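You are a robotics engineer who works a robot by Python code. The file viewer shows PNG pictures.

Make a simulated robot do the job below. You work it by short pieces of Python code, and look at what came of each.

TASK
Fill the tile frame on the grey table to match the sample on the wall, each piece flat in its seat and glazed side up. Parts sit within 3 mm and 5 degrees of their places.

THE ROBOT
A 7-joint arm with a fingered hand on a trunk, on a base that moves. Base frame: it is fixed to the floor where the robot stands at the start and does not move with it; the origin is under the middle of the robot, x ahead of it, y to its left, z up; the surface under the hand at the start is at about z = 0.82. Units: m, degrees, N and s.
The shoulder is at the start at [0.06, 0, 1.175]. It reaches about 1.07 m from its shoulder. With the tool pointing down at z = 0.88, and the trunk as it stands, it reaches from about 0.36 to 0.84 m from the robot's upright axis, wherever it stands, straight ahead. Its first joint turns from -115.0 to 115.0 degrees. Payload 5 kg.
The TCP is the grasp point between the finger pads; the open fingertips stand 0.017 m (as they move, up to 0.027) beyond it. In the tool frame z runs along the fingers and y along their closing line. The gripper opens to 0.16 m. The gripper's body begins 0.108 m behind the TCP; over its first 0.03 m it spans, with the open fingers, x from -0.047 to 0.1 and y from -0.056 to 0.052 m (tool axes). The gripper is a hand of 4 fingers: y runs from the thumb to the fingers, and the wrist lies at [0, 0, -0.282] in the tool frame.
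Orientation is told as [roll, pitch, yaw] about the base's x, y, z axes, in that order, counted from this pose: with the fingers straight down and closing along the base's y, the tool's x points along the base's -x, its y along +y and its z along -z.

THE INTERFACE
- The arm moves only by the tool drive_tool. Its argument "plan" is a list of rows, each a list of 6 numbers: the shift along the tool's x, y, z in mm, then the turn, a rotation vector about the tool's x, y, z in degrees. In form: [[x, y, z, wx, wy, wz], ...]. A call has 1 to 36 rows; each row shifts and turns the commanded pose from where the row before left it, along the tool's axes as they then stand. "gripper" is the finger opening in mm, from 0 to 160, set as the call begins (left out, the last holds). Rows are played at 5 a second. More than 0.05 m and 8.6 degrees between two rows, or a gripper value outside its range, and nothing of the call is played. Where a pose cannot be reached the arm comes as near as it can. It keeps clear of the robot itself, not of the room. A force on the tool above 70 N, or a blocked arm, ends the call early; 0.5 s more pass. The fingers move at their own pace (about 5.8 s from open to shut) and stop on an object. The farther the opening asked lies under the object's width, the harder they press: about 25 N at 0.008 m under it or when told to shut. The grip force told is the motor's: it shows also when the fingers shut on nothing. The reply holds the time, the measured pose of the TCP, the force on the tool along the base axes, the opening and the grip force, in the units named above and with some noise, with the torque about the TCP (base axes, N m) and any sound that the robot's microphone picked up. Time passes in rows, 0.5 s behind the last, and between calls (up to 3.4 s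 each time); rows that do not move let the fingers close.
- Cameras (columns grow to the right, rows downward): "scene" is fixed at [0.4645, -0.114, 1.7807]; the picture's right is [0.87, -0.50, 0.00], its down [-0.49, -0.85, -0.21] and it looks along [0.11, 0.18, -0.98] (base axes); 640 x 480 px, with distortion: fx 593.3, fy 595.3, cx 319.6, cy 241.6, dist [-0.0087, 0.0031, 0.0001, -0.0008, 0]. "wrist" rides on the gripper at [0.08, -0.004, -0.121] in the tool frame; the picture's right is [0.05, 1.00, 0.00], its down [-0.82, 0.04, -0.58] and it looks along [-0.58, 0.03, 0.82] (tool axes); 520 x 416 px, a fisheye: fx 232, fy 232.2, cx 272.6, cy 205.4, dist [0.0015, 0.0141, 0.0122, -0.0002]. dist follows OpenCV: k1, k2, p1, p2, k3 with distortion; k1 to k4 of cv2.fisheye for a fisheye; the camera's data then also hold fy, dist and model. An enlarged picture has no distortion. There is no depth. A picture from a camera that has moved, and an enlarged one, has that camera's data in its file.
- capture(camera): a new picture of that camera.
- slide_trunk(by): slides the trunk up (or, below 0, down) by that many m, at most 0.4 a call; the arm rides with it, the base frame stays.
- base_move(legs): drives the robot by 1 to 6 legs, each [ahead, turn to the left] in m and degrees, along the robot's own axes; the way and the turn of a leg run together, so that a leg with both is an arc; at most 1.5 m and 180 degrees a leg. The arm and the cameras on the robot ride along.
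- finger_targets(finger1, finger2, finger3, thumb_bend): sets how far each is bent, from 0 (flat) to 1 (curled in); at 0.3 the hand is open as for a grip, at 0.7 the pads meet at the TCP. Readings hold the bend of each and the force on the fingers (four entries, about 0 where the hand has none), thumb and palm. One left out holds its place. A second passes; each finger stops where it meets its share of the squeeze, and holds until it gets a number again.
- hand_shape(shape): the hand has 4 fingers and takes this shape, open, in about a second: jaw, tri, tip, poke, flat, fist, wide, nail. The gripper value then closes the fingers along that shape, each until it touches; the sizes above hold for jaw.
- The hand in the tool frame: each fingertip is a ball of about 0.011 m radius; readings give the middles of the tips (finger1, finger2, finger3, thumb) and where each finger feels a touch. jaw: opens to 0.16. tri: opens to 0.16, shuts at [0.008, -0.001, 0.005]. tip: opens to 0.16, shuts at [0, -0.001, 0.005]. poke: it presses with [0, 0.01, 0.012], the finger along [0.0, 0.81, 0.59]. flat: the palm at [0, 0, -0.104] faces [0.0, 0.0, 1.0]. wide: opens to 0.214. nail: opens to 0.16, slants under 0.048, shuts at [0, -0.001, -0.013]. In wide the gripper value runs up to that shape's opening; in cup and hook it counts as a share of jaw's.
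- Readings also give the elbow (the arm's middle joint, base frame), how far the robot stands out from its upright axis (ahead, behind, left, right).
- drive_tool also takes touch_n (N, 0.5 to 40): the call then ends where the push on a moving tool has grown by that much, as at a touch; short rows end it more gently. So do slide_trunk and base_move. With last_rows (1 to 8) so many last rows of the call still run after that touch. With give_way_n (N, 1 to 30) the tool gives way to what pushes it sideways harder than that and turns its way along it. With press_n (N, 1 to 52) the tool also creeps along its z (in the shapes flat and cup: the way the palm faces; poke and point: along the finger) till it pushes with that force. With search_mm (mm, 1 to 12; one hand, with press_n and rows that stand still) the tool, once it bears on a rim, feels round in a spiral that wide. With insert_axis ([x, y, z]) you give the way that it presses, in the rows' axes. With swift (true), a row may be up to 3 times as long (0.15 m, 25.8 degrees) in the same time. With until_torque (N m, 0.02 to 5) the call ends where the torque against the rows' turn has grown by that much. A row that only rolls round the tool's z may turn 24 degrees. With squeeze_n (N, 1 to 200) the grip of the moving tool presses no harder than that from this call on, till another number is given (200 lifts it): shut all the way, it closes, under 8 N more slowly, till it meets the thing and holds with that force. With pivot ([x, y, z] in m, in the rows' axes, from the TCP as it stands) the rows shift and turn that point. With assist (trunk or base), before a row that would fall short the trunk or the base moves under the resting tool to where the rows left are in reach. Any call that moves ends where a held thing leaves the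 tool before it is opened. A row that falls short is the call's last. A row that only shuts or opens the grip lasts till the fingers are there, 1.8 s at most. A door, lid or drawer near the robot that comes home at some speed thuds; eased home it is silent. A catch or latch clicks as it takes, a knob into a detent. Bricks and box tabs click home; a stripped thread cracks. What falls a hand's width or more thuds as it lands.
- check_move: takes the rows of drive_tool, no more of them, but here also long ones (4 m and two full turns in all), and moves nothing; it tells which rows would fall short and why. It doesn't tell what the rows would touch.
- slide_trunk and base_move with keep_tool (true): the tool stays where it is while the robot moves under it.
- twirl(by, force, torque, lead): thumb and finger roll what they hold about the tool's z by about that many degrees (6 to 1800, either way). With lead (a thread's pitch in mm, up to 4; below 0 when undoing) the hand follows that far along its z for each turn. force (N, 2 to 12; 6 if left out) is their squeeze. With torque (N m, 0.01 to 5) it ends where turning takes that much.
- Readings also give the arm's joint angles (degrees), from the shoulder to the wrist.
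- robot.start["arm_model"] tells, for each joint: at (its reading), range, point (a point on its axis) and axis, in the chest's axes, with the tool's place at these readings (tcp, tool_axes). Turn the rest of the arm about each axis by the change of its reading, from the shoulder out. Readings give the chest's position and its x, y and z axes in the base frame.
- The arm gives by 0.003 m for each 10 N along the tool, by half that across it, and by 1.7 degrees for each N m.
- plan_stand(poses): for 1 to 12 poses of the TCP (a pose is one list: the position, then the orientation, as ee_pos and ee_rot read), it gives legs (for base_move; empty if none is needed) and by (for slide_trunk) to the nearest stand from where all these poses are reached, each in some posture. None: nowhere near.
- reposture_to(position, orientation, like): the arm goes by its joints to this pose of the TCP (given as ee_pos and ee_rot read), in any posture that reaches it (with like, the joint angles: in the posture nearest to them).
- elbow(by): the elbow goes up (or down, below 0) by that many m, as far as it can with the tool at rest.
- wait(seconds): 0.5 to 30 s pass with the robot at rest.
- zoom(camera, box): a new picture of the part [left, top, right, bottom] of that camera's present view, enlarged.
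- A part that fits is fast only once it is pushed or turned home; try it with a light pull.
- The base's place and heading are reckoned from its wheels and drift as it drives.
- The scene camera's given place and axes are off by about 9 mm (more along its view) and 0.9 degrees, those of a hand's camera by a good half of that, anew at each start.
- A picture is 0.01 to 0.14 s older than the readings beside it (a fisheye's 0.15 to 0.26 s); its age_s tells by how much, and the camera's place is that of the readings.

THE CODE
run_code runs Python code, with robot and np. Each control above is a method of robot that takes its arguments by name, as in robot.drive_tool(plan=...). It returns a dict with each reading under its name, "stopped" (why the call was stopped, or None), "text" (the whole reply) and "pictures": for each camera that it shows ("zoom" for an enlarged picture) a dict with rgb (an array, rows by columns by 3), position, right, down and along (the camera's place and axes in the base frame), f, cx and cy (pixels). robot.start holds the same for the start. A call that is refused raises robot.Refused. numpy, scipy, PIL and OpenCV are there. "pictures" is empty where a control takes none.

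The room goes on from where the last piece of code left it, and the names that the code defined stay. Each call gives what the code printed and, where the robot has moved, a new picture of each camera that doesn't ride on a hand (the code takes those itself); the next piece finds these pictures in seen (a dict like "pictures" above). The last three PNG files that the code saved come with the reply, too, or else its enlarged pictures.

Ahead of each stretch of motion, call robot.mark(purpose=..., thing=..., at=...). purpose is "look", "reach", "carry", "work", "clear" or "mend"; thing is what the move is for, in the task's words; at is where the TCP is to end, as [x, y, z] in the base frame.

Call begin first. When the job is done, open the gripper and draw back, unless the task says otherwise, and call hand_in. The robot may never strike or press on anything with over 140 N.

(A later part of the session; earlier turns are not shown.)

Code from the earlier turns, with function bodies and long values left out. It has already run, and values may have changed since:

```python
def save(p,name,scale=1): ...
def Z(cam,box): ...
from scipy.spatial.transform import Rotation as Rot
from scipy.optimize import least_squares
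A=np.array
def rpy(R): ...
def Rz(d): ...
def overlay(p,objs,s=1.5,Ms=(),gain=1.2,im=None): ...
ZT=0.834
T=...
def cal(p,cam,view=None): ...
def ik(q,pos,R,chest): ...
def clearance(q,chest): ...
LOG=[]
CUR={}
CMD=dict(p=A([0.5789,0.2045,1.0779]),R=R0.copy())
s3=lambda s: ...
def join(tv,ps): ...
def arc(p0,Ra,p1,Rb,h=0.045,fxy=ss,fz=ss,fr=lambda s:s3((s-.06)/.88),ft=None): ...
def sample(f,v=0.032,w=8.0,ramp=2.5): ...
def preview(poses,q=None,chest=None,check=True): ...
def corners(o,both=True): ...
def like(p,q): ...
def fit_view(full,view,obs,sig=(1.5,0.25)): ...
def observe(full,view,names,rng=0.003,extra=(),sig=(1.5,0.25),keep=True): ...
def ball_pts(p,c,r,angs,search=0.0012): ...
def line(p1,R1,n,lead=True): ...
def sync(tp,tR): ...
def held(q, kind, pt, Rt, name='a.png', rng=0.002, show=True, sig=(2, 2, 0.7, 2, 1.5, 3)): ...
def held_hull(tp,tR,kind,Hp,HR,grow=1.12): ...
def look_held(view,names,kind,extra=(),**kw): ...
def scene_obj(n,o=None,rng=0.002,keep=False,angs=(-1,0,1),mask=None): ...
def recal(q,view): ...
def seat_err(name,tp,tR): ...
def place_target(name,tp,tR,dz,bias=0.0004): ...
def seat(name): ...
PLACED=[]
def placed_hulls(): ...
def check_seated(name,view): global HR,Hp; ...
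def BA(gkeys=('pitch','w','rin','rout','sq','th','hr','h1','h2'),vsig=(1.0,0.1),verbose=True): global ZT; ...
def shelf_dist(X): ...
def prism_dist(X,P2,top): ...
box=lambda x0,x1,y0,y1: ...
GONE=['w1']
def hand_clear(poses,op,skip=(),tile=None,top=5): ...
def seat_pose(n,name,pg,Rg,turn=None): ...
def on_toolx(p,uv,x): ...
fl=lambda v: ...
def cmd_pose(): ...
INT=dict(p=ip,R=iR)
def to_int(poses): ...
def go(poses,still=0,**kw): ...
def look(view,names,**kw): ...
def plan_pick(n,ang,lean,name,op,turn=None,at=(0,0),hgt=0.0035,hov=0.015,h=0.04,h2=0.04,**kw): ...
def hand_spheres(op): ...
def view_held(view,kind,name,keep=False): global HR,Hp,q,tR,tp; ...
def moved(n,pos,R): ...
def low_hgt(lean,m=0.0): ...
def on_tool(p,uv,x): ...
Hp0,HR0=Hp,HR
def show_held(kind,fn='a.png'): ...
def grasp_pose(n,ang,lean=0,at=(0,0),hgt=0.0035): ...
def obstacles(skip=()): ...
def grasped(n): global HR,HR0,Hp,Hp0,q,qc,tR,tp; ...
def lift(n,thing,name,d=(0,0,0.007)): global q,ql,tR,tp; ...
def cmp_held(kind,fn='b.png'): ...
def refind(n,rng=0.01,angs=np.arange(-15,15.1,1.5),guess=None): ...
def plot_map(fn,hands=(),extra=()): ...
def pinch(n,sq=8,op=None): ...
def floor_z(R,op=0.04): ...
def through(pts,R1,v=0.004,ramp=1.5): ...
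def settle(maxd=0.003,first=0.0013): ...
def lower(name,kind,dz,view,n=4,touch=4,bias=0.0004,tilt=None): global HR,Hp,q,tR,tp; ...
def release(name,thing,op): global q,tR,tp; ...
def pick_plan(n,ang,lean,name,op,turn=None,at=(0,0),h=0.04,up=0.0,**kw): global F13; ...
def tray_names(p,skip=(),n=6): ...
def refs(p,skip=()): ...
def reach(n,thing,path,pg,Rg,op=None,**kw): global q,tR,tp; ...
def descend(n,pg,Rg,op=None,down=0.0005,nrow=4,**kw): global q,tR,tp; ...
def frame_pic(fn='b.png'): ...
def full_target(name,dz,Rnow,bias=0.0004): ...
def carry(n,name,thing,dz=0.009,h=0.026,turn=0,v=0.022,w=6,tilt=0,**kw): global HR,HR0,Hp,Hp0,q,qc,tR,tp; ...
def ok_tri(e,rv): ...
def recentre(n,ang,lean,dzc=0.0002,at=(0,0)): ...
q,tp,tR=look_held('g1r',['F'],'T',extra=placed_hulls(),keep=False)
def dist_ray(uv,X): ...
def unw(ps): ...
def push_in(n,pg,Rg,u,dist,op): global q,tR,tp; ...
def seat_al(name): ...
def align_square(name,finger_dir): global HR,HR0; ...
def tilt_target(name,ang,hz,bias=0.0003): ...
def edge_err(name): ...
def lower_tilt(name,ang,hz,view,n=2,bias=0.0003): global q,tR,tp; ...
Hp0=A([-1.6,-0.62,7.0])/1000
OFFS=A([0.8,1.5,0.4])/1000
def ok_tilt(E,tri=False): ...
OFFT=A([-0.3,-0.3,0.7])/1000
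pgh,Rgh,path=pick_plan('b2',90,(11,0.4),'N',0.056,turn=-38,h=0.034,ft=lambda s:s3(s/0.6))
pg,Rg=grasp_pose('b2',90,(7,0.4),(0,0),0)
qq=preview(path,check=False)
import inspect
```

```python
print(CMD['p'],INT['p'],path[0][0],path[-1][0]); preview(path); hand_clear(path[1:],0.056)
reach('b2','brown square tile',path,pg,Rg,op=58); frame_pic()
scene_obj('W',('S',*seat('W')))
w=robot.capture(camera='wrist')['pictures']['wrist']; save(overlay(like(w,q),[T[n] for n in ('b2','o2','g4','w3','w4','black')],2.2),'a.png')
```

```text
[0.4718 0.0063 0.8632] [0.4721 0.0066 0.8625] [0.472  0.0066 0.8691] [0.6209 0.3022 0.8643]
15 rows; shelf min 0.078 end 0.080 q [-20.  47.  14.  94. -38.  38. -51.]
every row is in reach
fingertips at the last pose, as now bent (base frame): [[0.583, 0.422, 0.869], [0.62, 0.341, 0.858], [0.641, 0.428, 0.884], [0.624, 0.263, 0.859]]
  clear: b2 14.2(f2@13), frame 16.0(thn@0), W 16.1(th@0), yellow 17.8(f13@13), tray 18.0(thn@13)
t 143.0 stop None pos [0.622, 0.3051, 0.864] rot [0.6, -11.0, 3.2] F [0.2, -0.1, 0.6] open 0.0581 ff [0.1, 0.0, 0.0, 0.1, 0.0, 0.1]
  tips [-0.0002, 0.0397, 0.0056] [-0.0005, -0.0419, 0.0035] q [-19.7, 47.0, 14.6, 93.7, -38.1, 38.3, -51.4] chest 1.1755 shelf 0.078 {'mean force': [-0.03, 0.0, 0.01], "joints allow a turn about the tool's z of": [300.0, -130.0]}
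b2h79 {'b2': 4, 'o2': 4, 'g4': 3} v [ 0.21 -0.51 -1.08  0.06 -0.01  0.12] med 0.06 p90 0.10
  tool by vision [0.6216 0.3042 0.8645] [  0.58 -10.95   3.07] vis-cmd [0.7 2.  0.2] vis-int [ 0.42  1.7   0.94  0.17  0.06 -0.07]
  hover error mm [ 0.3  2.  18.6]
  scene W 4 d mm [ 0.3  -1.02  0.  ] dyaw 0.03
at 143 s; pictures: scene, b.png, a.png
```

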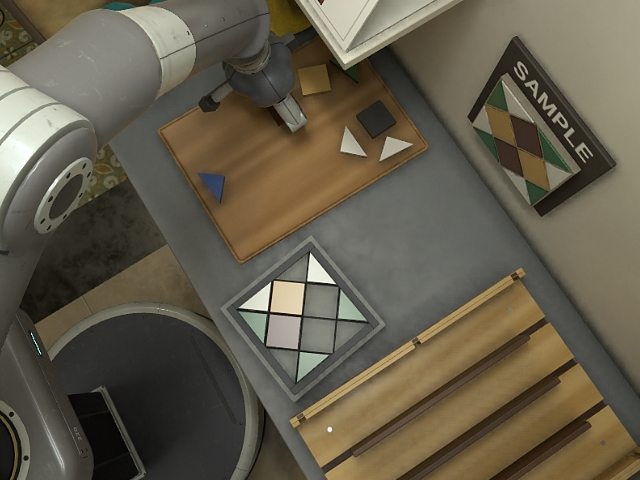

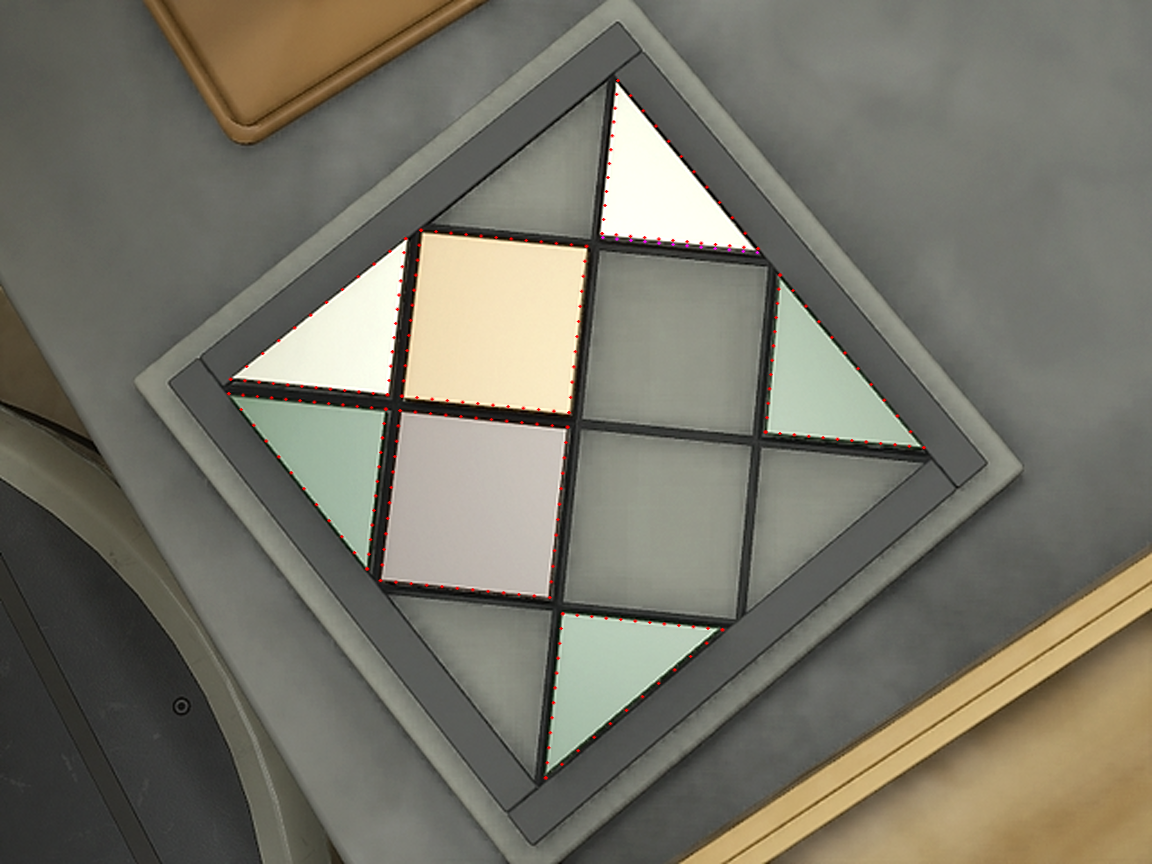

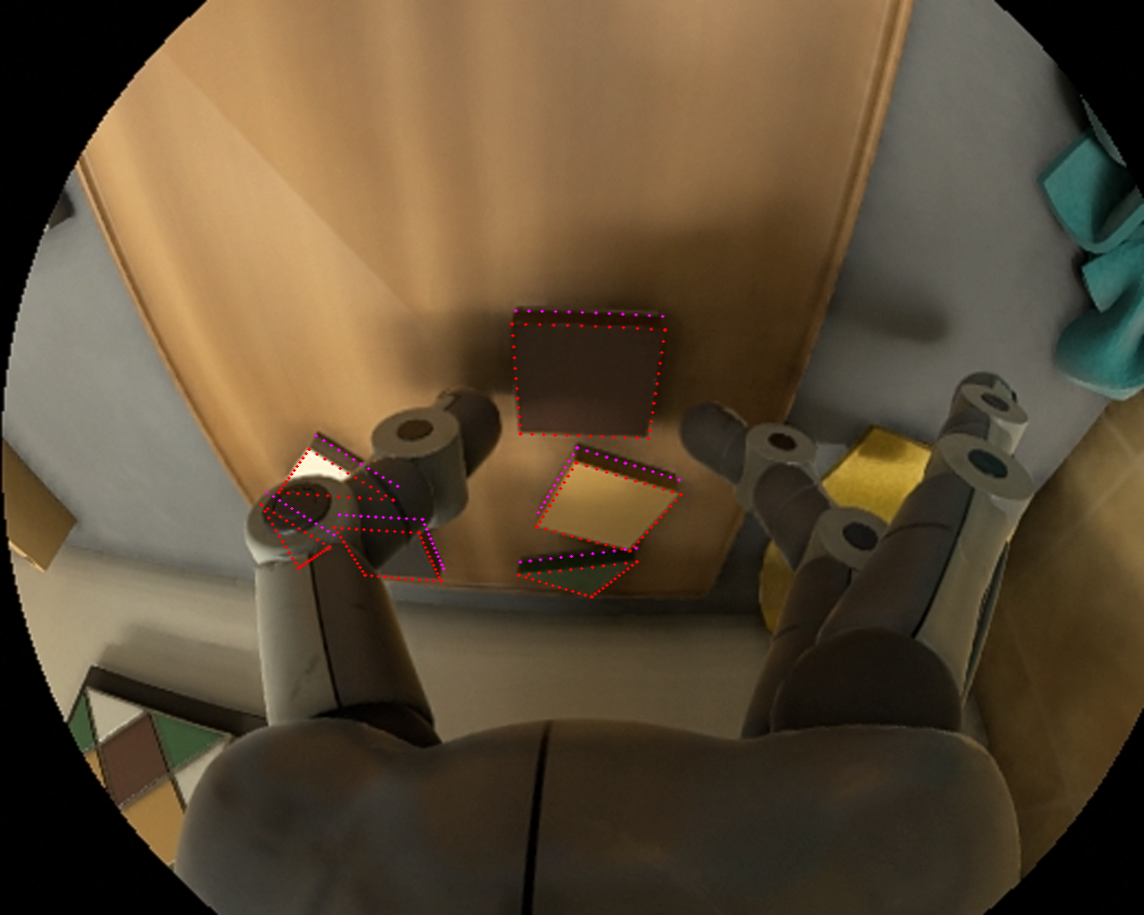

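```python
ok=descend('b2',pg,Rg); print(ok, CUR.get('touch'))
if not ok: ok=settle(first=0.0006); print(ok)
if ok: ff=pinch('b2',8); print(ff, CUR.get('touch'), CUR['fingertips'])
w=robot.capture(camera='wrist')['pictures']['wrist']; save(overlay(like(w,q),[T[n] for n in ('b2','o2','g4','w3','w4','black')],2.2),'b.png')
```

```text
t 144.6 stop None pos [0.6211, 0.3003, 0.8446] rot [0.3, -6.8, 3.2] F [0.4, 0.3, 3.4] open 0.0577 ff [0.0, 0.1, 0.0, 0.0, 3.4, 0.1]
  tips [-0.0004, 0.04, 0.0061] [-0.0005, -0.0419, 0.0035] q [-17.8, 50.7, 16.4, 89.9, -37.1, 42.8, -56.3] chest 1.1756 shelf 0.071 {'mean force': [0.34, 0.24, 2.58], 'touch': [None, None, None, [0.008, -0.0463, 0.0182]], "joints allow a turn about the tool's z of": [310.0, -130.0]}
b2g {'b2': 4, 'o2': 4, 'g4': 3, 'black': 1} v [-1.47 -1.52  1.13 -0.14  0.07  0.05] med 0.11 p90 0.21
  tool by vision [0.621  0.3007 0.8445] [ 0.49 -6.98  3.11] vis-cmd [-0.4 -2.  -1. ] vis-int [ 0.04 -0.32 -0.19  0.08  0.03 -0.08]
  tile in tool [-0.3   0.89  6.77] apex [-24.62  25.49   9.95] err [ 0.56 -1.51  1.41]
True [None, None, None, [0.008, -0.0463, 0.0182]]
t 146.2 stop None pos [0.621, 0.2998, 0.8449] rot [0.2, -6.8, 3.2] F [0.4, -1.3, 3.6] open 0.0455 ff [0.0, 6.4, 0.0, 0.1, 9.2, 0.1]
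  tips [-0.0004, 0.032, 0.0054] [-0.0001, -0.0363, 0.0042] q [-17.8, 50.7, 16.4, 89.9, -37.1, 42.9, -56.3] chest 1.1756 shelf 0.071 {'mean force': [0.08, -1.02, 3.93], 'touch': [None, [0.0007, 0.0242, 0.0071], None, [0.0029, -0.0315, 0.0109]], "joints allow a turn about the tool's z of": [310.0, -130.0]}
[0.2, 0.59, 0.18, 0.58] 8.4
b2c {'o2': 4, 'g4': 3, 'black': 1} v [-1.08 -0.45  0.93  0.04  0.02 -0.1 ] med 0.04 p90 0.14
  tool by vision [0.6215 0.3003 0.8448] [ 0.24 -6.8   3.24] vis-cmd [ 0.1 -2.4 -0.6] vis-int [ 0.5  -0.72  0.15 -0.18  0.19  0.01]
  held: edges 4 shift [ 0.92 -2.45 -0.    0.01  0.63  0.49] res [ 0.08  0.08 -0.18 -0.08  0.13  0.05 -0.16 -0.16] in tool [-0.76 -1.1   7.15]
[0.0, 6.4, 0.0, 0.1, 9.2, 0.1] [None, [0.0007, 0.0242, 0.0071], None, [0.0029, -0.0315, 0.0109]] [[0.0298, 0.1024, 0.0006], [-0.0004, 0.032, 0.0054], [-0.03, 0.102, 0.0016], [-0.0001, -0.0363, 0.0042]]
at 146 s; pictures: scene, a.png, b.png
```

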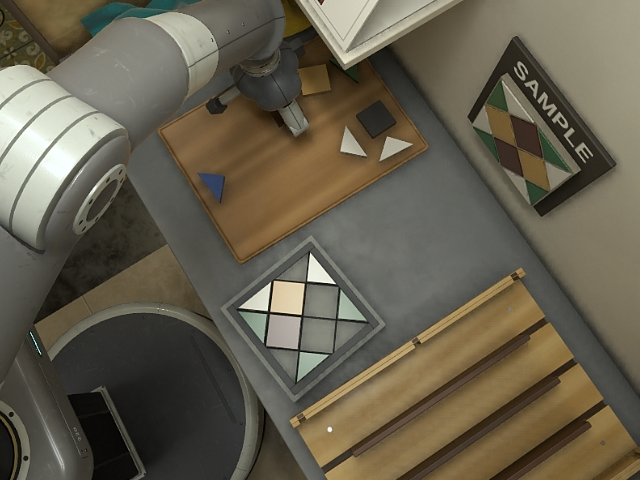

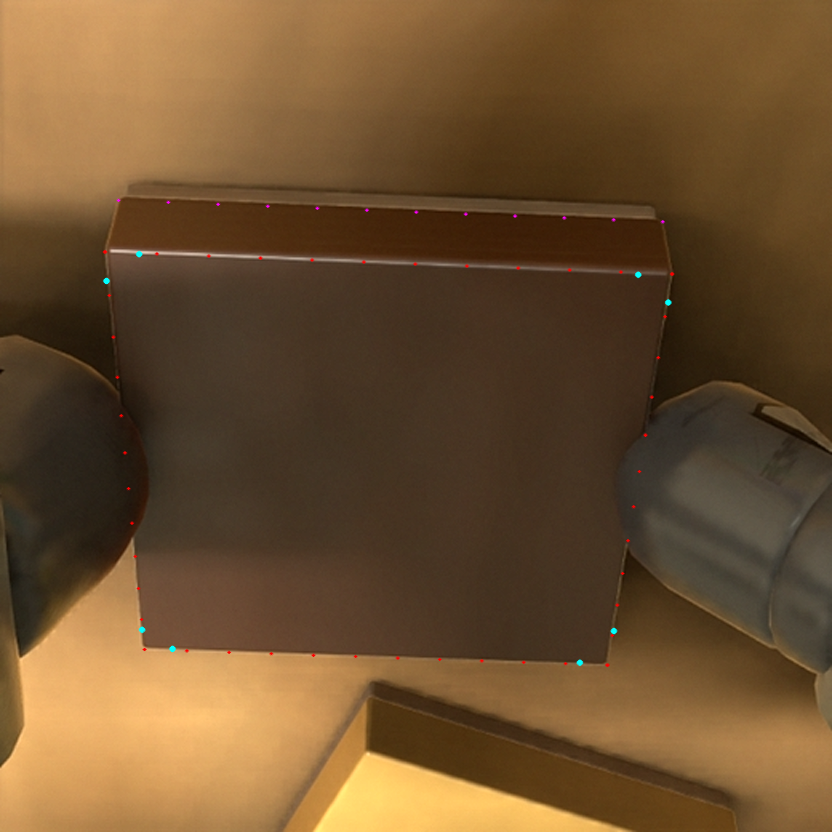

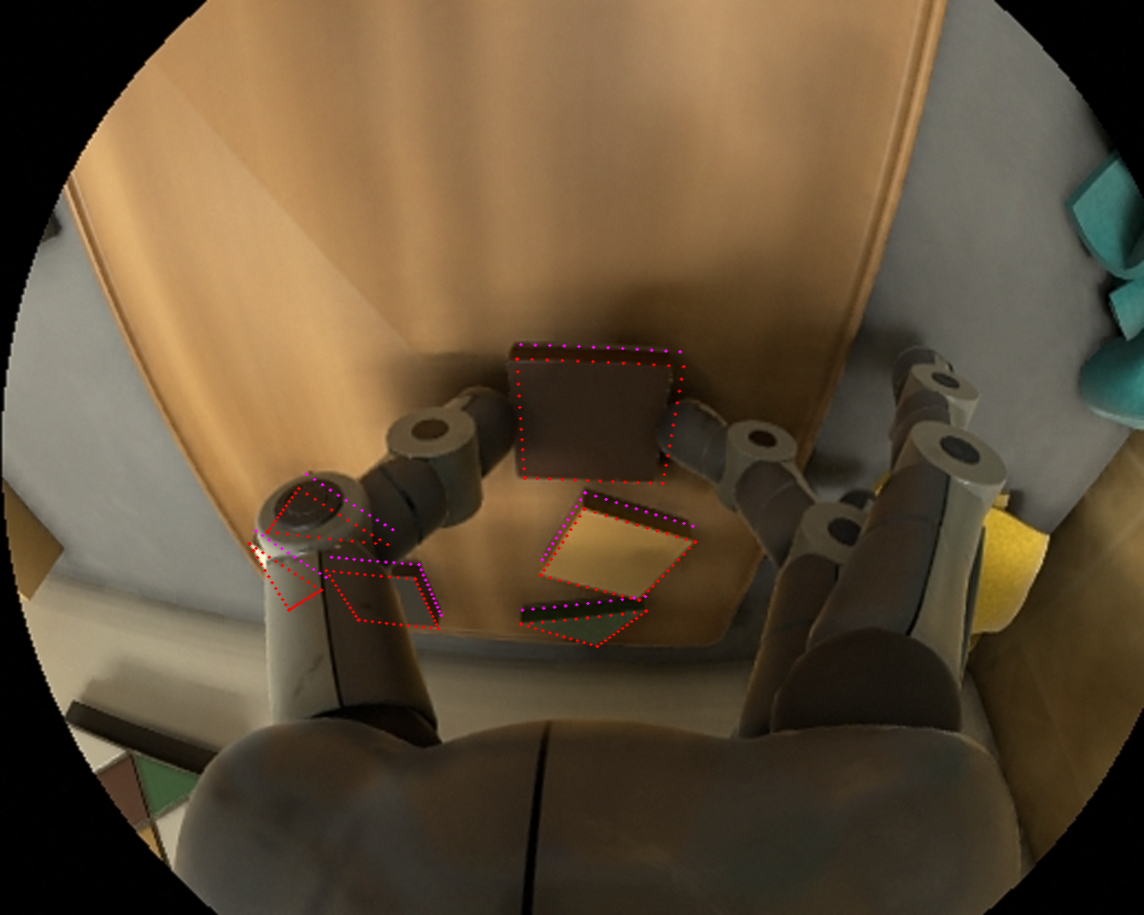

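```python
lift('b2','brown square tile','N',d=(-0.005,0,0.009)); print(Hp0*1000, CUR.get('touch'))
```

```text
t 147.5 stop None pos [0.618, 0.3016, 0.8528] rot [0.4, -6.9, 3.2] F [-0.1, -0.3, -0.5] open 0.0451 ff [0.1, 6.3, 0.0, 0.1, 6.0, 0.1]
  tips [-0.0004, 0.032, 0.0054] [-0.0009, -0.0356, 0.0035] q [-17.7, 49.5, 16.7, 91.0, -36.8, 43.0, -56.1] chest 1.1755 shelf 0.070 {'mean force': [0.04, 0.0, -0.85], 'touch': [None, [-0.0002, 0.0238, 0.0075], None, [-0.0004, -0.0263, 0.0066]], "joints allow a turn about the tool's z of": [310.0, -130.0]}
[0.23, 0.59, 0.18, 0.58]
b2l {'o2': 4, 'g4': 3, 'black': 1} v [-1.   -1.44 -1.07  0.01  0.1  -0.04] med 0.09 p90 0.16
  tool by vision [0.6165 0.3021 0.8515] [ 0.47 -6.91  3.21] vis-cmd [ 0.   1.7 -2.3] vis-int [ 0.51  1.01 -2.15  0.06  0.1   0.01]
  held: edges 4 shift [ 0.16  0.13 -0.39 -0.7   0.57 -0.45] res [ 0.   -0.    0.   -0.01 -0.01  0.01 -0.   -0.01] in tool [-0.87 -0.97  7.55]
[-0.7642 -1.1048  7.1469] [None, [-0.0002, 0.0238, 0.0075], None, [-0.0004, -0.0263, 0.0066]]
at 148 s; pictures: scene, b.png
```

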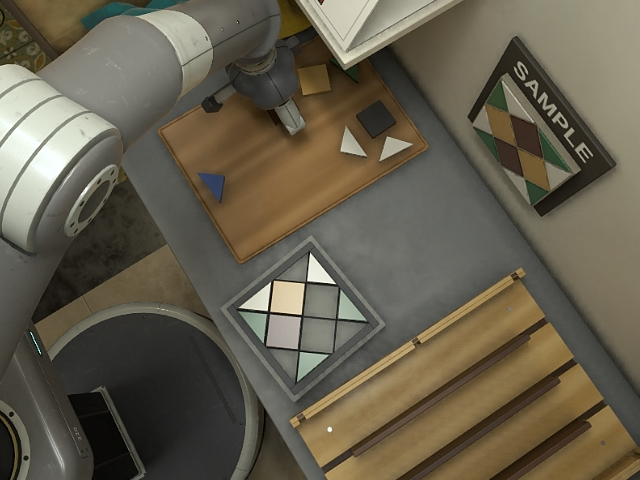

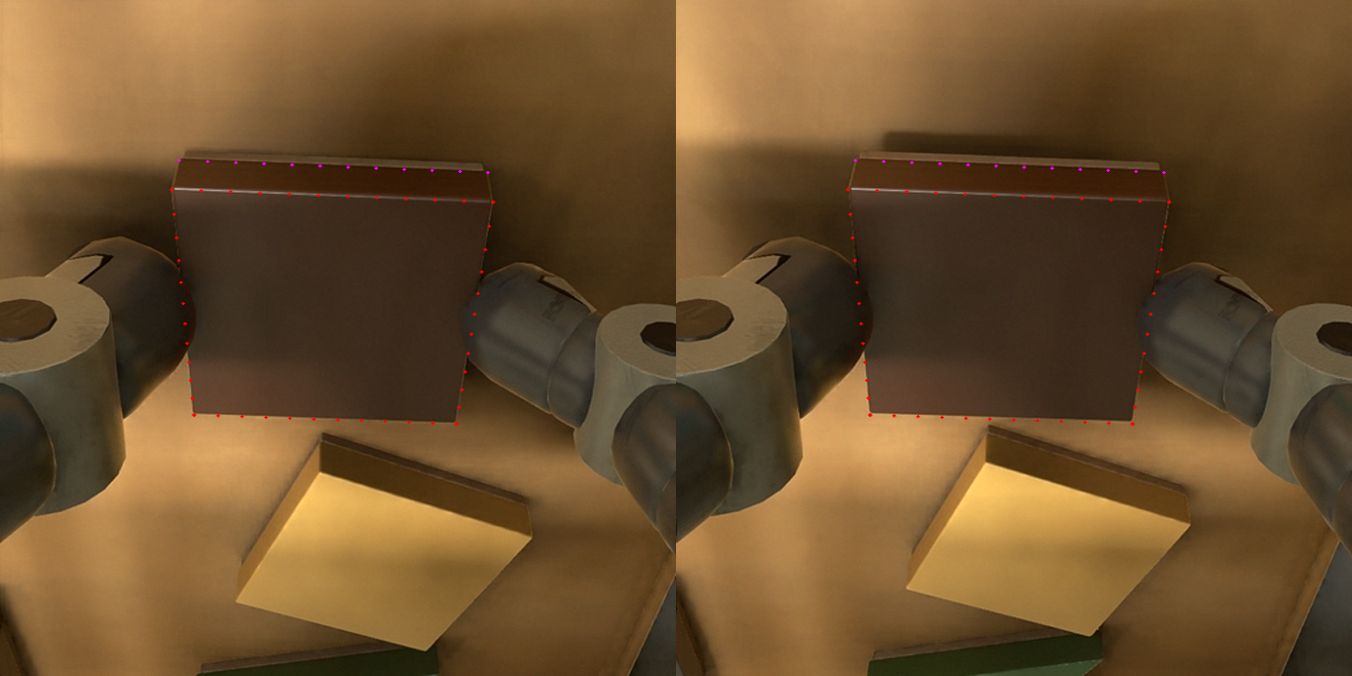

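```python
Hp0=Hp0+A([0.0,0.0001,0.0003]); align_square('N',54.8); F13=(0.098,0.004); Hp,HR=Hp0,HR0
def dry(n,name,dz,h,tilt=0,turn=0,**kw):
    kind=T[n][0]; p0=INT['p']+OFFS; p1,R1=tilt_target(name,tilt,dz) if tilt else full_target(name,dz,Rz(turn)@INT['R'])
    path=sample(arc(p0,INT['R'],p1,R1,h=h,**kw),v=0.022,w=6,ramp=3); print('target',p1,rpy(R1).round(1)); qq=CUR['joint angles']; cl=[]
    for p,R in path: qq=ik(qq,p,R,A(CUR['chest position'])); cl.append(clearance(qq,A(CUR['chest position'])))
    print(len(path),'shelf',np.round(cl,3)[:10],qq.round(0)); op=0.029 if kind=='T' else 0.046
    hand_clear(path[2:-3],op,[n],(kind,Hp,HR)); hand_clear(path[-3:],op,[n],(kind,Hp,HR)); return min(cl)
c=dry('b2','N',0.0075,0.03,9.5,fxy=s3)
```

```text
target [ 0.5129 -0.0206  0.8672] [  9.8  -7.2 -36.9]
20 shelf [0.068 0.068 0.072 0.079 0.087 0.095 0.103 0.112 0.12  0.13 ] [ 20.  30.  15. 130. -19.  12. -48.]
  clear: W 11.8(tile@14), Ne 16.3(tile@14), Nw 16.4(tile@14), frame 16.4(thn@14), S 21.4(thn2@14)
  clear: frame -0.0(thn@2), W 4.0(tile@1), Ne 4.2(tile@2), Nw 4.9(f2n@2), S 6.2(tile@2)
at 148 s; pictures: none, as the robot has not moved
```

```python
carry('b2','N','brown square tile',dz=0.008,h=0.03,tilt=9.5,fxy=s3)
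```

```text
20 rows; shelf min 0.068 end 0.275 q [ 20.  30.  16. 130. -19.  12. -48.]
  clear: frame 0.5(thn@17), W 4.0(tile@16), Ne 4.2(tile@17), Nw 5.4(f2n@17), S 6.2(tile@17)
t 152.2 stop None pos [0.5129, -0.022, 0.8664] rot [9.7, -7.1, -36.7] F [0.4, 0.2, -0.3] open 0.0451 ff [0.0, 6.1, 0.0, 0.0, 6.1, 0.0]
  tips [-0.0004, 0.032, 0.0054] [-0.0009, -0.0356, 0.0035] q [19.7, 29.7, 15.4, 130.3, -19.1, 11.8, -48.2] chest 1.1755 shelf 0.277 {'mean force': [0.08, -0.46, -0.67], 'touch': [None, [0.0002, 0.0247, 0.0078], None, [-0.0003, -0.0265, 0.0063]], "joints allow a turn about the tool's z of": [310.0, -170.0]}
[0.23, 0.59, 0.18, 0.58] [[0.0298, 0.0985, 0.0028], [-0.0004, 0.032, 0.0054], [-0.0297, 0.1024, 0.0014], [-0.0009, -0.0356, 0.0035]]
b2p83 {'F': 15} v [ 1.27 -1.72 -0.45 -0.15  0.18  0.09] med 0.06 p90 0.26
  tool by vision [ 0.5131 -0.0199  0.8674] [  9.78  -7.32 -36.73] vis-cmd [ 0.2  0.7 -0.3] vis-int [ 1.01  2.24  0.1  -0.07 -0.05  0.19]
  held: edges 4 shift [-0.1   0.45  0.26  0.26  0.19 -0.32] res [-0.02  0.01  0.03  0.03  0.02 -0.03  0.02  0.03] in tool [-0.35 -1.11  7.13]
  vs seat N [-1.28  0.24 11.59] deg [-0.06 -9.47  0.19]
  bottom corners vs seat [[0.3, 0.3, 15.8], [0.9, 0.1, 7.7], [1.1, 0.1, 7.7], [0.4, 0.3, 15.8]]
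at 152 s; pictures: scene, a.png, b.png
```

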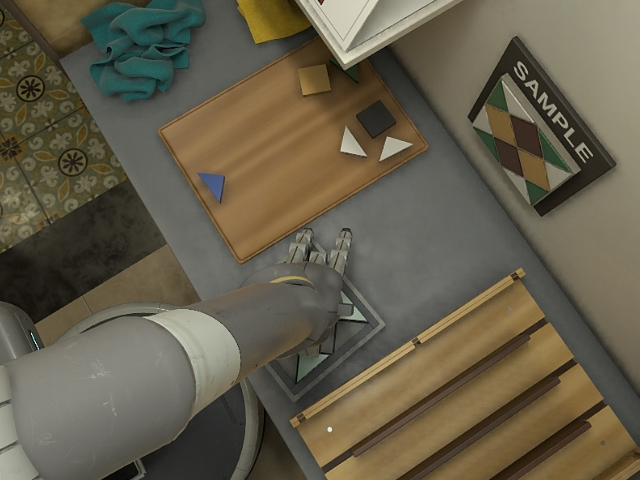

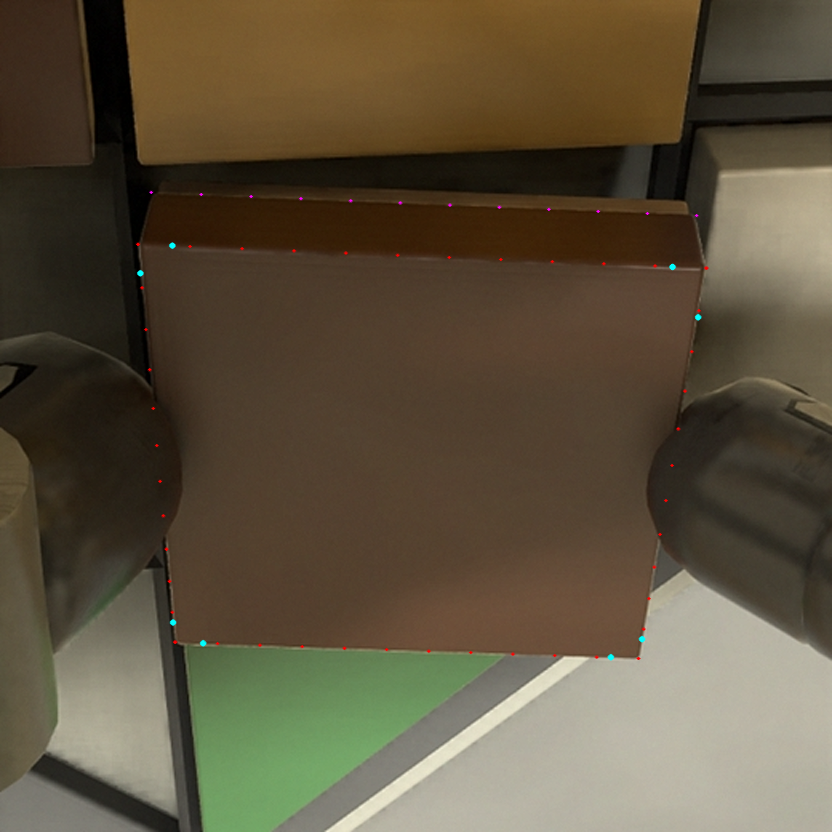

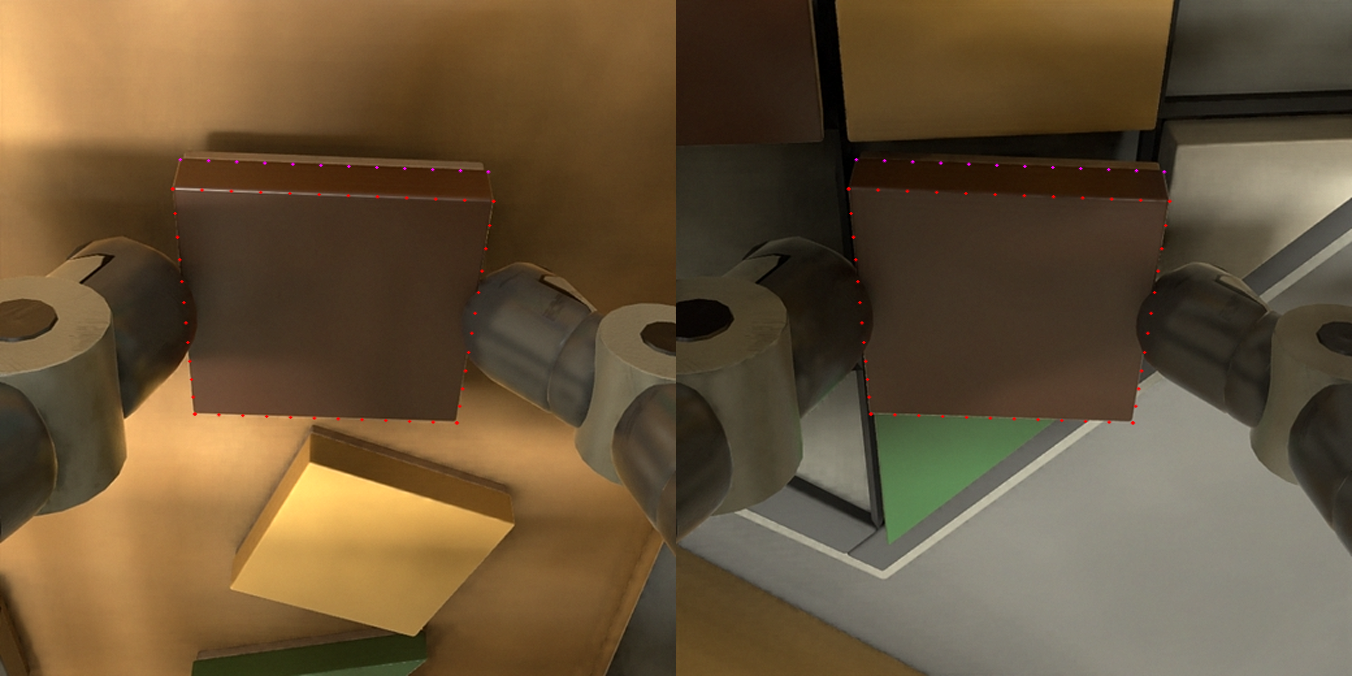

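```python
Hp=Hp0=Hp0+A([0.0002,-0.0001,0.0]); E=lower_tilt('N',9.5,0.0037,'b2q')
if ok_tilt(E): release('N','brown square tile',55)
```

```text
correction [ 0.   -0.47 -3.96] 0
  clear: frame -3.7(thn@1), Nw 1.0(f2n@1), S 14.8(th@1), W 17.0(th@1), Ne 19.7(th@1)
t 153.4 stop None pos [0.5126, -0.0217, 0.8614] rot [9.7, -7.1, -36.7] F [0.0, -0.5, -0.8] open 0.0451 ff [0.1, 6.3, 0.1, 0.0, 6.1, 0.0]
  tips [-0.0004, 0.032, 0.0054] [0.0005, -0.037, 0.004] q [19.3, 30.3, 14.9, 130.2, -19.2, 11.1, -47.9] chest 1.1755 shelf 0.277 {'mean force': [0.21, 0.29, -0.7], 'touch': [None, [0.0002, 0.0244, 0.0076], None, [0.0004, -0.0263, 0.0067]], "joints allow a turn about the tool's z of": [310.0, -170.0]}
b2q {'F': 15} v [ 1.43 -0.94 -2.7  -0.23  0.17  0.2 ] med 0.05 p90 0.26
  tool by vision [ 0.513  -0.0203  0.8631] [  9.76  -7.31 -36.73] vis-cmd [-0.1  0.  -0.3] vis-int [ 0.88  2.27 -0.18 -0.07 -0.03  0.19]
  bottom corners vs seat [[-0.3, 0.4, 11.5], [0.4, 0.2, 3.4], [0.6, 0.2, 3.5], [-0.1, 0.4, 11.5]]
t 154.9 stop None pos [0.5126, -0.0217, 0.8616] rot [9.7, -7.1, -36.7] F [0.2, 0.8, 0.2] open 0.0546 ff [0.0, 0.0, 0.1, 0.0, 0.1, 0.0]
  tips [-0.0005, 0.0382, 0.0061] [0.0, -0.0396, 0.0039] q [19.3, 30.3, 15.0, 130.3, -19.1, 11.2, -47.9] chest 1.1755 shelf 0.277 {'mean force': [0.2, -0.08, -0.21], "joints allow a turn about the tool's z of": [310.0, -170.0]}
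Nv {'F': 16} v [ 1.48 -1.05 -2.72 -0.23  0.18  0.19] med 0.07 p90 0.46
  tool by vision [ 0.513  -0.0203  0.8634] [  9.78  -7.32 -36.73] vis-cmd [-0.1  0.  -0. ] vis-int [ 0.87  2.29  0.09 -0.06 -0.05  0.19]
  held: edges 4 shift [ 0.29  0.5   0.99  0.21 -0.11  0.15] res [ 0.03 -0.05 -0.03  0.06 -0.03  0.01  0.05 -0.03] in tool [ 0.51 -0.14 14.21]
  vs seat N [0.29 0.5  0.99] deg [ 0.21 -0.11  0.15]
at 155 s; pictures: scene, a.png
```

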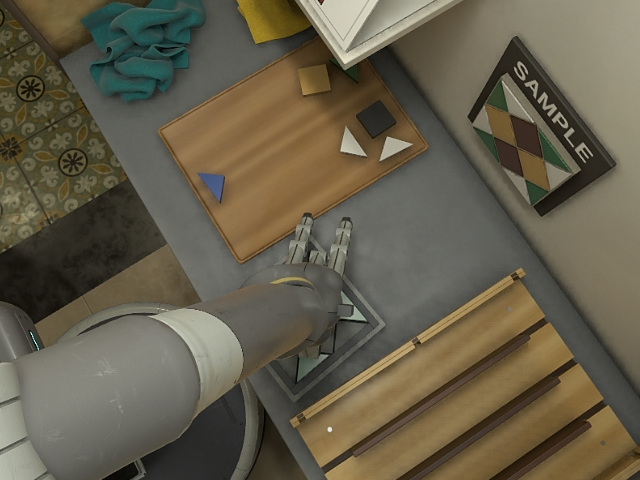

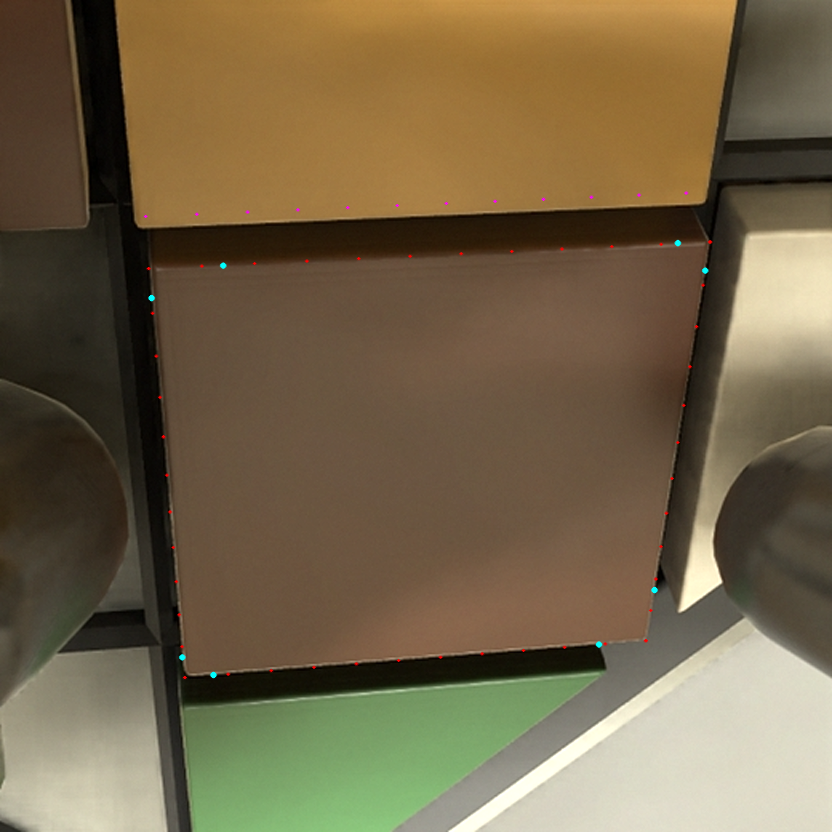

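```python
for i,l in enumerate(LOG):
    ff=l['finger forces']
    if l.get('finger_force',0)>0.5 and (i==0 or LOG[i-1].get('finger_force',0)<0.5 or abs(LOG[i-1]['finger_force']-l['finger_force'])>1):
        print(i,l['t'],'op',l['opening'],'motor',l['finger_force'],'ff',ff,'bend',l['bend'],'idle',l['fingertips'][0],l['fingertips'][2])
print(LOG[-1]['bend'],LOG[-1]['fingertips'])
p=cal(Z('scene',[230,0,430,170]),'scene'); save(overlay(p,[T[n] for n in ('o2','g4','w3','w4','black')],1.8,gain=1.5),'a.png')
```

```text
4 8.9 op 0.032 motor 3.6 ff [0.1, 2.3, 0.1, 0.1, 2.3, 0.1] bend [0.11, 0.63, 0.11, 0.62] idle [0.0299, 0.1142, -0.006] [-0.0297, 0.1139, -0.006]
7 14.6 op 0.0314 motor 4.7 ff [0.0, 9.1, 0.0, 0.0, 3.3, 0.0] bend [0.18, 0.64, 0.18, 0.62] idle [0.0303, 0.1055, -0.0009] [-0.0295, 0.1056, -0.0018]
14 24.3 op 0.1396 motor 0.6 ff [0.0, 0.4, 0.0, 0.1, 0.6, 0.0] bend [0.02, 0.61, 0.02, 0.64] idle [0.0303, 0.1244, -0.0147] [-0.0305, 0.1238, -0.0147]
15 24.9 op 0.1372 motor 3.0 ff [0.0, 3.3, 0.0, 0.0, 3.3, 0.0] bend [0.02, 0.61, 0.02, 0.65] idle [0.0303, 0.1244, -0.0147] [-0.0305, 0.1238, -0.0147]
21 37.3 op 0.0451 motor 5.7 ff [0.1, 4.0, 0.0, 0.1, 4.2, 0.0] bend [0.19, 0.59, 0.19, 0.59] idle [0.0306, 0.1048, -0.0015] [-0.0306, 0.106, -0.0019]
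24 42.6 op 0.0456 motor 8.4 ff [0.1, 7.2, 0.8, 0.0, 6.9, 0.0] bend [0.22, 0.59, 0.22, 0.58] idle [0.0302, 0.0999, 0.0024] [-0.0305, 0.1012, 0.0017]
31 56.2 op 0.1401 motor 1.1 ff [0.0, 1.2, 0.1, 0.1, 1.3, 0.0] bend [0.01, 0.61, 0.02, 0.65] idle [0.0304, 0.1237, -0.0144] [-0.0305, 0.1248, -0.0145]
32 57.1 op 0.1366 motor 3.7 ff [0.1, 3.6, 0.0, 0.0, 3.9, 0.0] bend [0.01, 0.61, 0.02, 0.65] idle [0.0304, 0.1237, -0.0144] [-0.0305, 0.1248, -0.0145]
33 58.4 op 0.1328 motor 1.4 ff [0.1, 1.8, 0.2, 0.1, 1.6, 0.1] bend [0.01, 0.63, 0.02, 0.68] idle [0.0304, 0.1237, -0.0144] [-0.0305, 0.1248, -0.0145]
36 62.1 op 0.1457 motor 2.0 ff [0.0, 0.1, 0.0, 0.1, 3.9, 0.0] bend [0.01, 0.61, 0.02, 0.61] idle [0.0304, 0.1237, -0.0144] [-0.0299, 0.1241, -0.0149]
43 72.8 op 0.029 motor 8.0 ff [0.1, 6.8, 0.0, 0.1, 6.1, 0.0] bend [0.19, 0.64, 0.18, 0.62] idle [0.0296, 0.1038, -0.0001] [-0.0304, 0.1048, -0.0004]
48 80.9 op 0.0293 motor 4.9 ff [0.1, 4.7, 0.0, 0.0, 8.3, 0.0] bend [0.17, 0.63, 0.12, 0.62] idle [0.0301, 0.1069, -0.0021] [-0.0302, 0.1121, -0.0038]
57 98.0 op 0.0262 motor 5.5 ff [0.0, 5.8, 0.0, 0.0, 9.5, 0.0] bend [0.18, 0.63, 0.18, 0.63] idle [0.03, 0.1047, -0.0012] [-0.0304, 0.106, -0.0013]
65 112.6 op 0.0269 motor 5.1 ff [0.0, 5.6, 0.0, 0.1, 9.9, 0.0] bend [0.19, 0.63, 0.18, 0.63] idle [0.0301, 0.1048, -0.0001] [-0.0297, 0.1047, 0.0]
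73 130.6 op 0.0458 motor 7.4 ff [0.1, 6.2, 0.1, 0.1, 7.1, 0.0] bend [0.17, 0.59, 0.18, 0.58] idle [0.0303, 0.1057, -0.0009] [-0.0301, 0.1058, -0.0013]
80 146.2 op 0.0455 motor 8.4 ff [0.0, 6.4, 0.0, 0.1, 9.2, 0.1] bend [0.2, 0.59, 0.18, 0.58] idle [0.0298, 0.1024, 0.0006] [-0.03, 0.102, 0.0016]
[0.03, 0.56, 0.04, 0.56] [[0.0307, 0.1232, -0.013], [-0.0005, 0.0382, 0.0061], [-0.0302, 0.1203, -0.0109], [0.0, -0.0396, 0.0039]]
at 155 s; pictures: a.png
```

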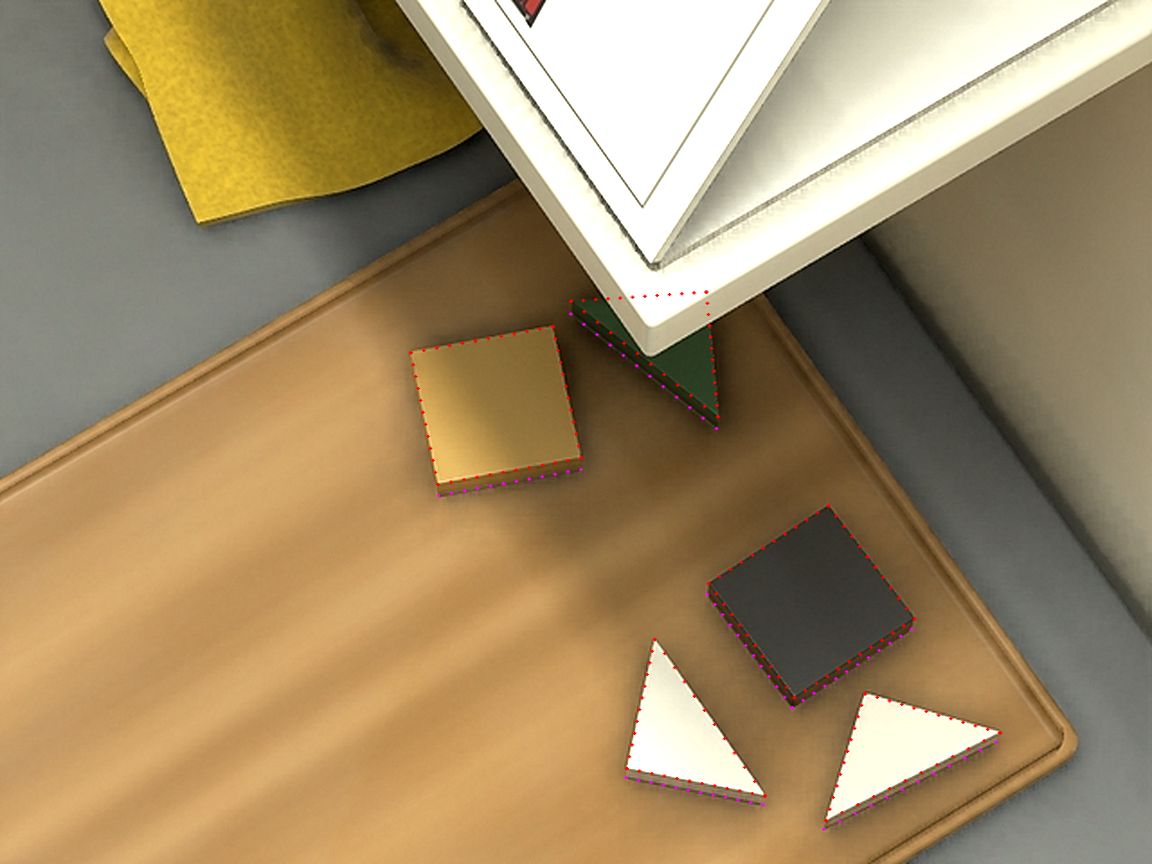

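```python
def rake_R(psi,lean,roll=0): return join(np.zeros(3),psi)@Rot.from_euler('x',-roll,degrees=True).as_matrix()@Rot.from_euler('y',-lean,degrees=True).as_matrix()
def ball_gap(p,R,op,o):
    S=hand_spheres(op)[:2]; X=A([s[1] for s in S])@R.T+p; return prism_dist(X,corners(o,False),ZT)-A([s[2] for s in S])
def rake_pose(n,psi,lean,op,gap,up=0.002,roll=0,back=0.03,side=0):
    R=rake_R(psi,lean,roll); z=floor_z(R,op)+up; u=Rz(psi)[:2,0]; v=Rz(psi)[:2,1]; x0=T[n][1][:2]+u*back+v*side
    s=least_squares(lambda x:np.r_[(ball_gap(A([*(x0+x/1000),z]),R,op,T[n])-gap)*1000,0.01*x],[0,0]); return A([*(x0+s.x/1000),z]),R
def shelf_of(poses,q=None):
    q=CUR['joint angles'] if q is None else q; ch=A(CUR['chest position']); cl=[]
    for p,R in poses: q=ik(q,p,R,ch); cl.append(clearance(q,ch))
    return np.round(cl,3),q
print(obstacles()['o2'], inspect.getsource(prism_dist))
F13=(0.124,-0.0135); sync(INT['p']+OFFT,INT['R'])
for lean in (22,24,26,28):
    pr,Rr=rake_pose('o2',26.5,lean,0.045,0.003,roll=0.5)
    path=sample(arc(CMD['p'],CMD['R'],pr+[0,0,0.016],Rr,h=0.035)); cl,qq=shelf_of(path); c2,q2=shelf_of([(pr,Rr)]*2,qq)
    print(lean,pr,cl.min(),cl[-5:],c2,q2.round(0)); hand_clear([(pr,Rr)],0.045,top=7)
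plot_map('a.png',[(pr,Rr,0.045)])
```

```text
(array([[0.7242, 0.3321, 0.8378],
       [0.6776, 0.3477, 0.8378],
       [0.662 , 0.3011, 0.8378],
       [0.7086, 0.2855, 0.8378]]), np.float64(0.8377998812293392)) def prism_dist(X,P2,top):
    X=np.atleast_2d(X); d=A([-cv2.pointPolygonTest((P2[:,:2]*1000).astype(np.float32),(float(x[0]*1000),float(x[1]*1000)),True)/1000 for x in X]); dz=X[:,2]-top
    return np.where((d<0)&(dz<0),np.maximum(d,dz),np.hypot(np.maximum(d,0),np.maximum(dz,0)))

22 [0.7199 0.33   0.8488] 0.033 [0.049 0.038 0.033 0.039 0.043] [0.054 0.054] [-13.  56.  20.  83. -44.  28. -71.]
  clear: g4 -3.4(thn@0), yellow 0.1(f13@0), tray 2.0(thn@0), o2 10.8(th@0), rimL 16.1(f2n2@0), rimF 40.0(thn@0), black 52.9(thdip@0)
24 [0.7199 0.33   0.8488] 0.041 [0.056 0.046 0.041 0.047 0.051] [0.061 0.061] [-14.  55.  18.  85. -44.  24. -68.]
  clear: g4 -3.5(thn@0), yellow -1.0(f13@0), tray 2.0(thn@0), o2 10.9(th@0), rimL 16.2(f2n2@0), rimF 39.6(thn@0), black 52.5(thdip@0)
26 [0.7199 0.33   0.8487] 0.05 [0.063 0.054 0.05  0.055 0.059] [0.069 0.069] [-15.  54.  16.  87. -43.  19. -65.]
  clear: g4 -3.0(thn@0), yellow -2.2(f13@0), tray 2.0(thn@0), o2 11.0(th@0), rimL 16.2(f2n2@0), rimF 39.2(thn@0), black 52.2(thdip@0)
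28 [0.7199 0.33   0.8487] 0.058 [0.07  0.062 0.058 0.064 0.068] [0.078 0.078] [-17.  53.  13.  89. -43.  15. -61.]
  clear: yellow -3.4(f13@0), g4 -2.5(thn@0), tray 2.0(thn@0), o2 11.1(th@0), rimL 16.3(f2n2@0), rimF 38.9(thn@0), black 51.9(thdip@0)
at 155 s; pictures: a.png
```

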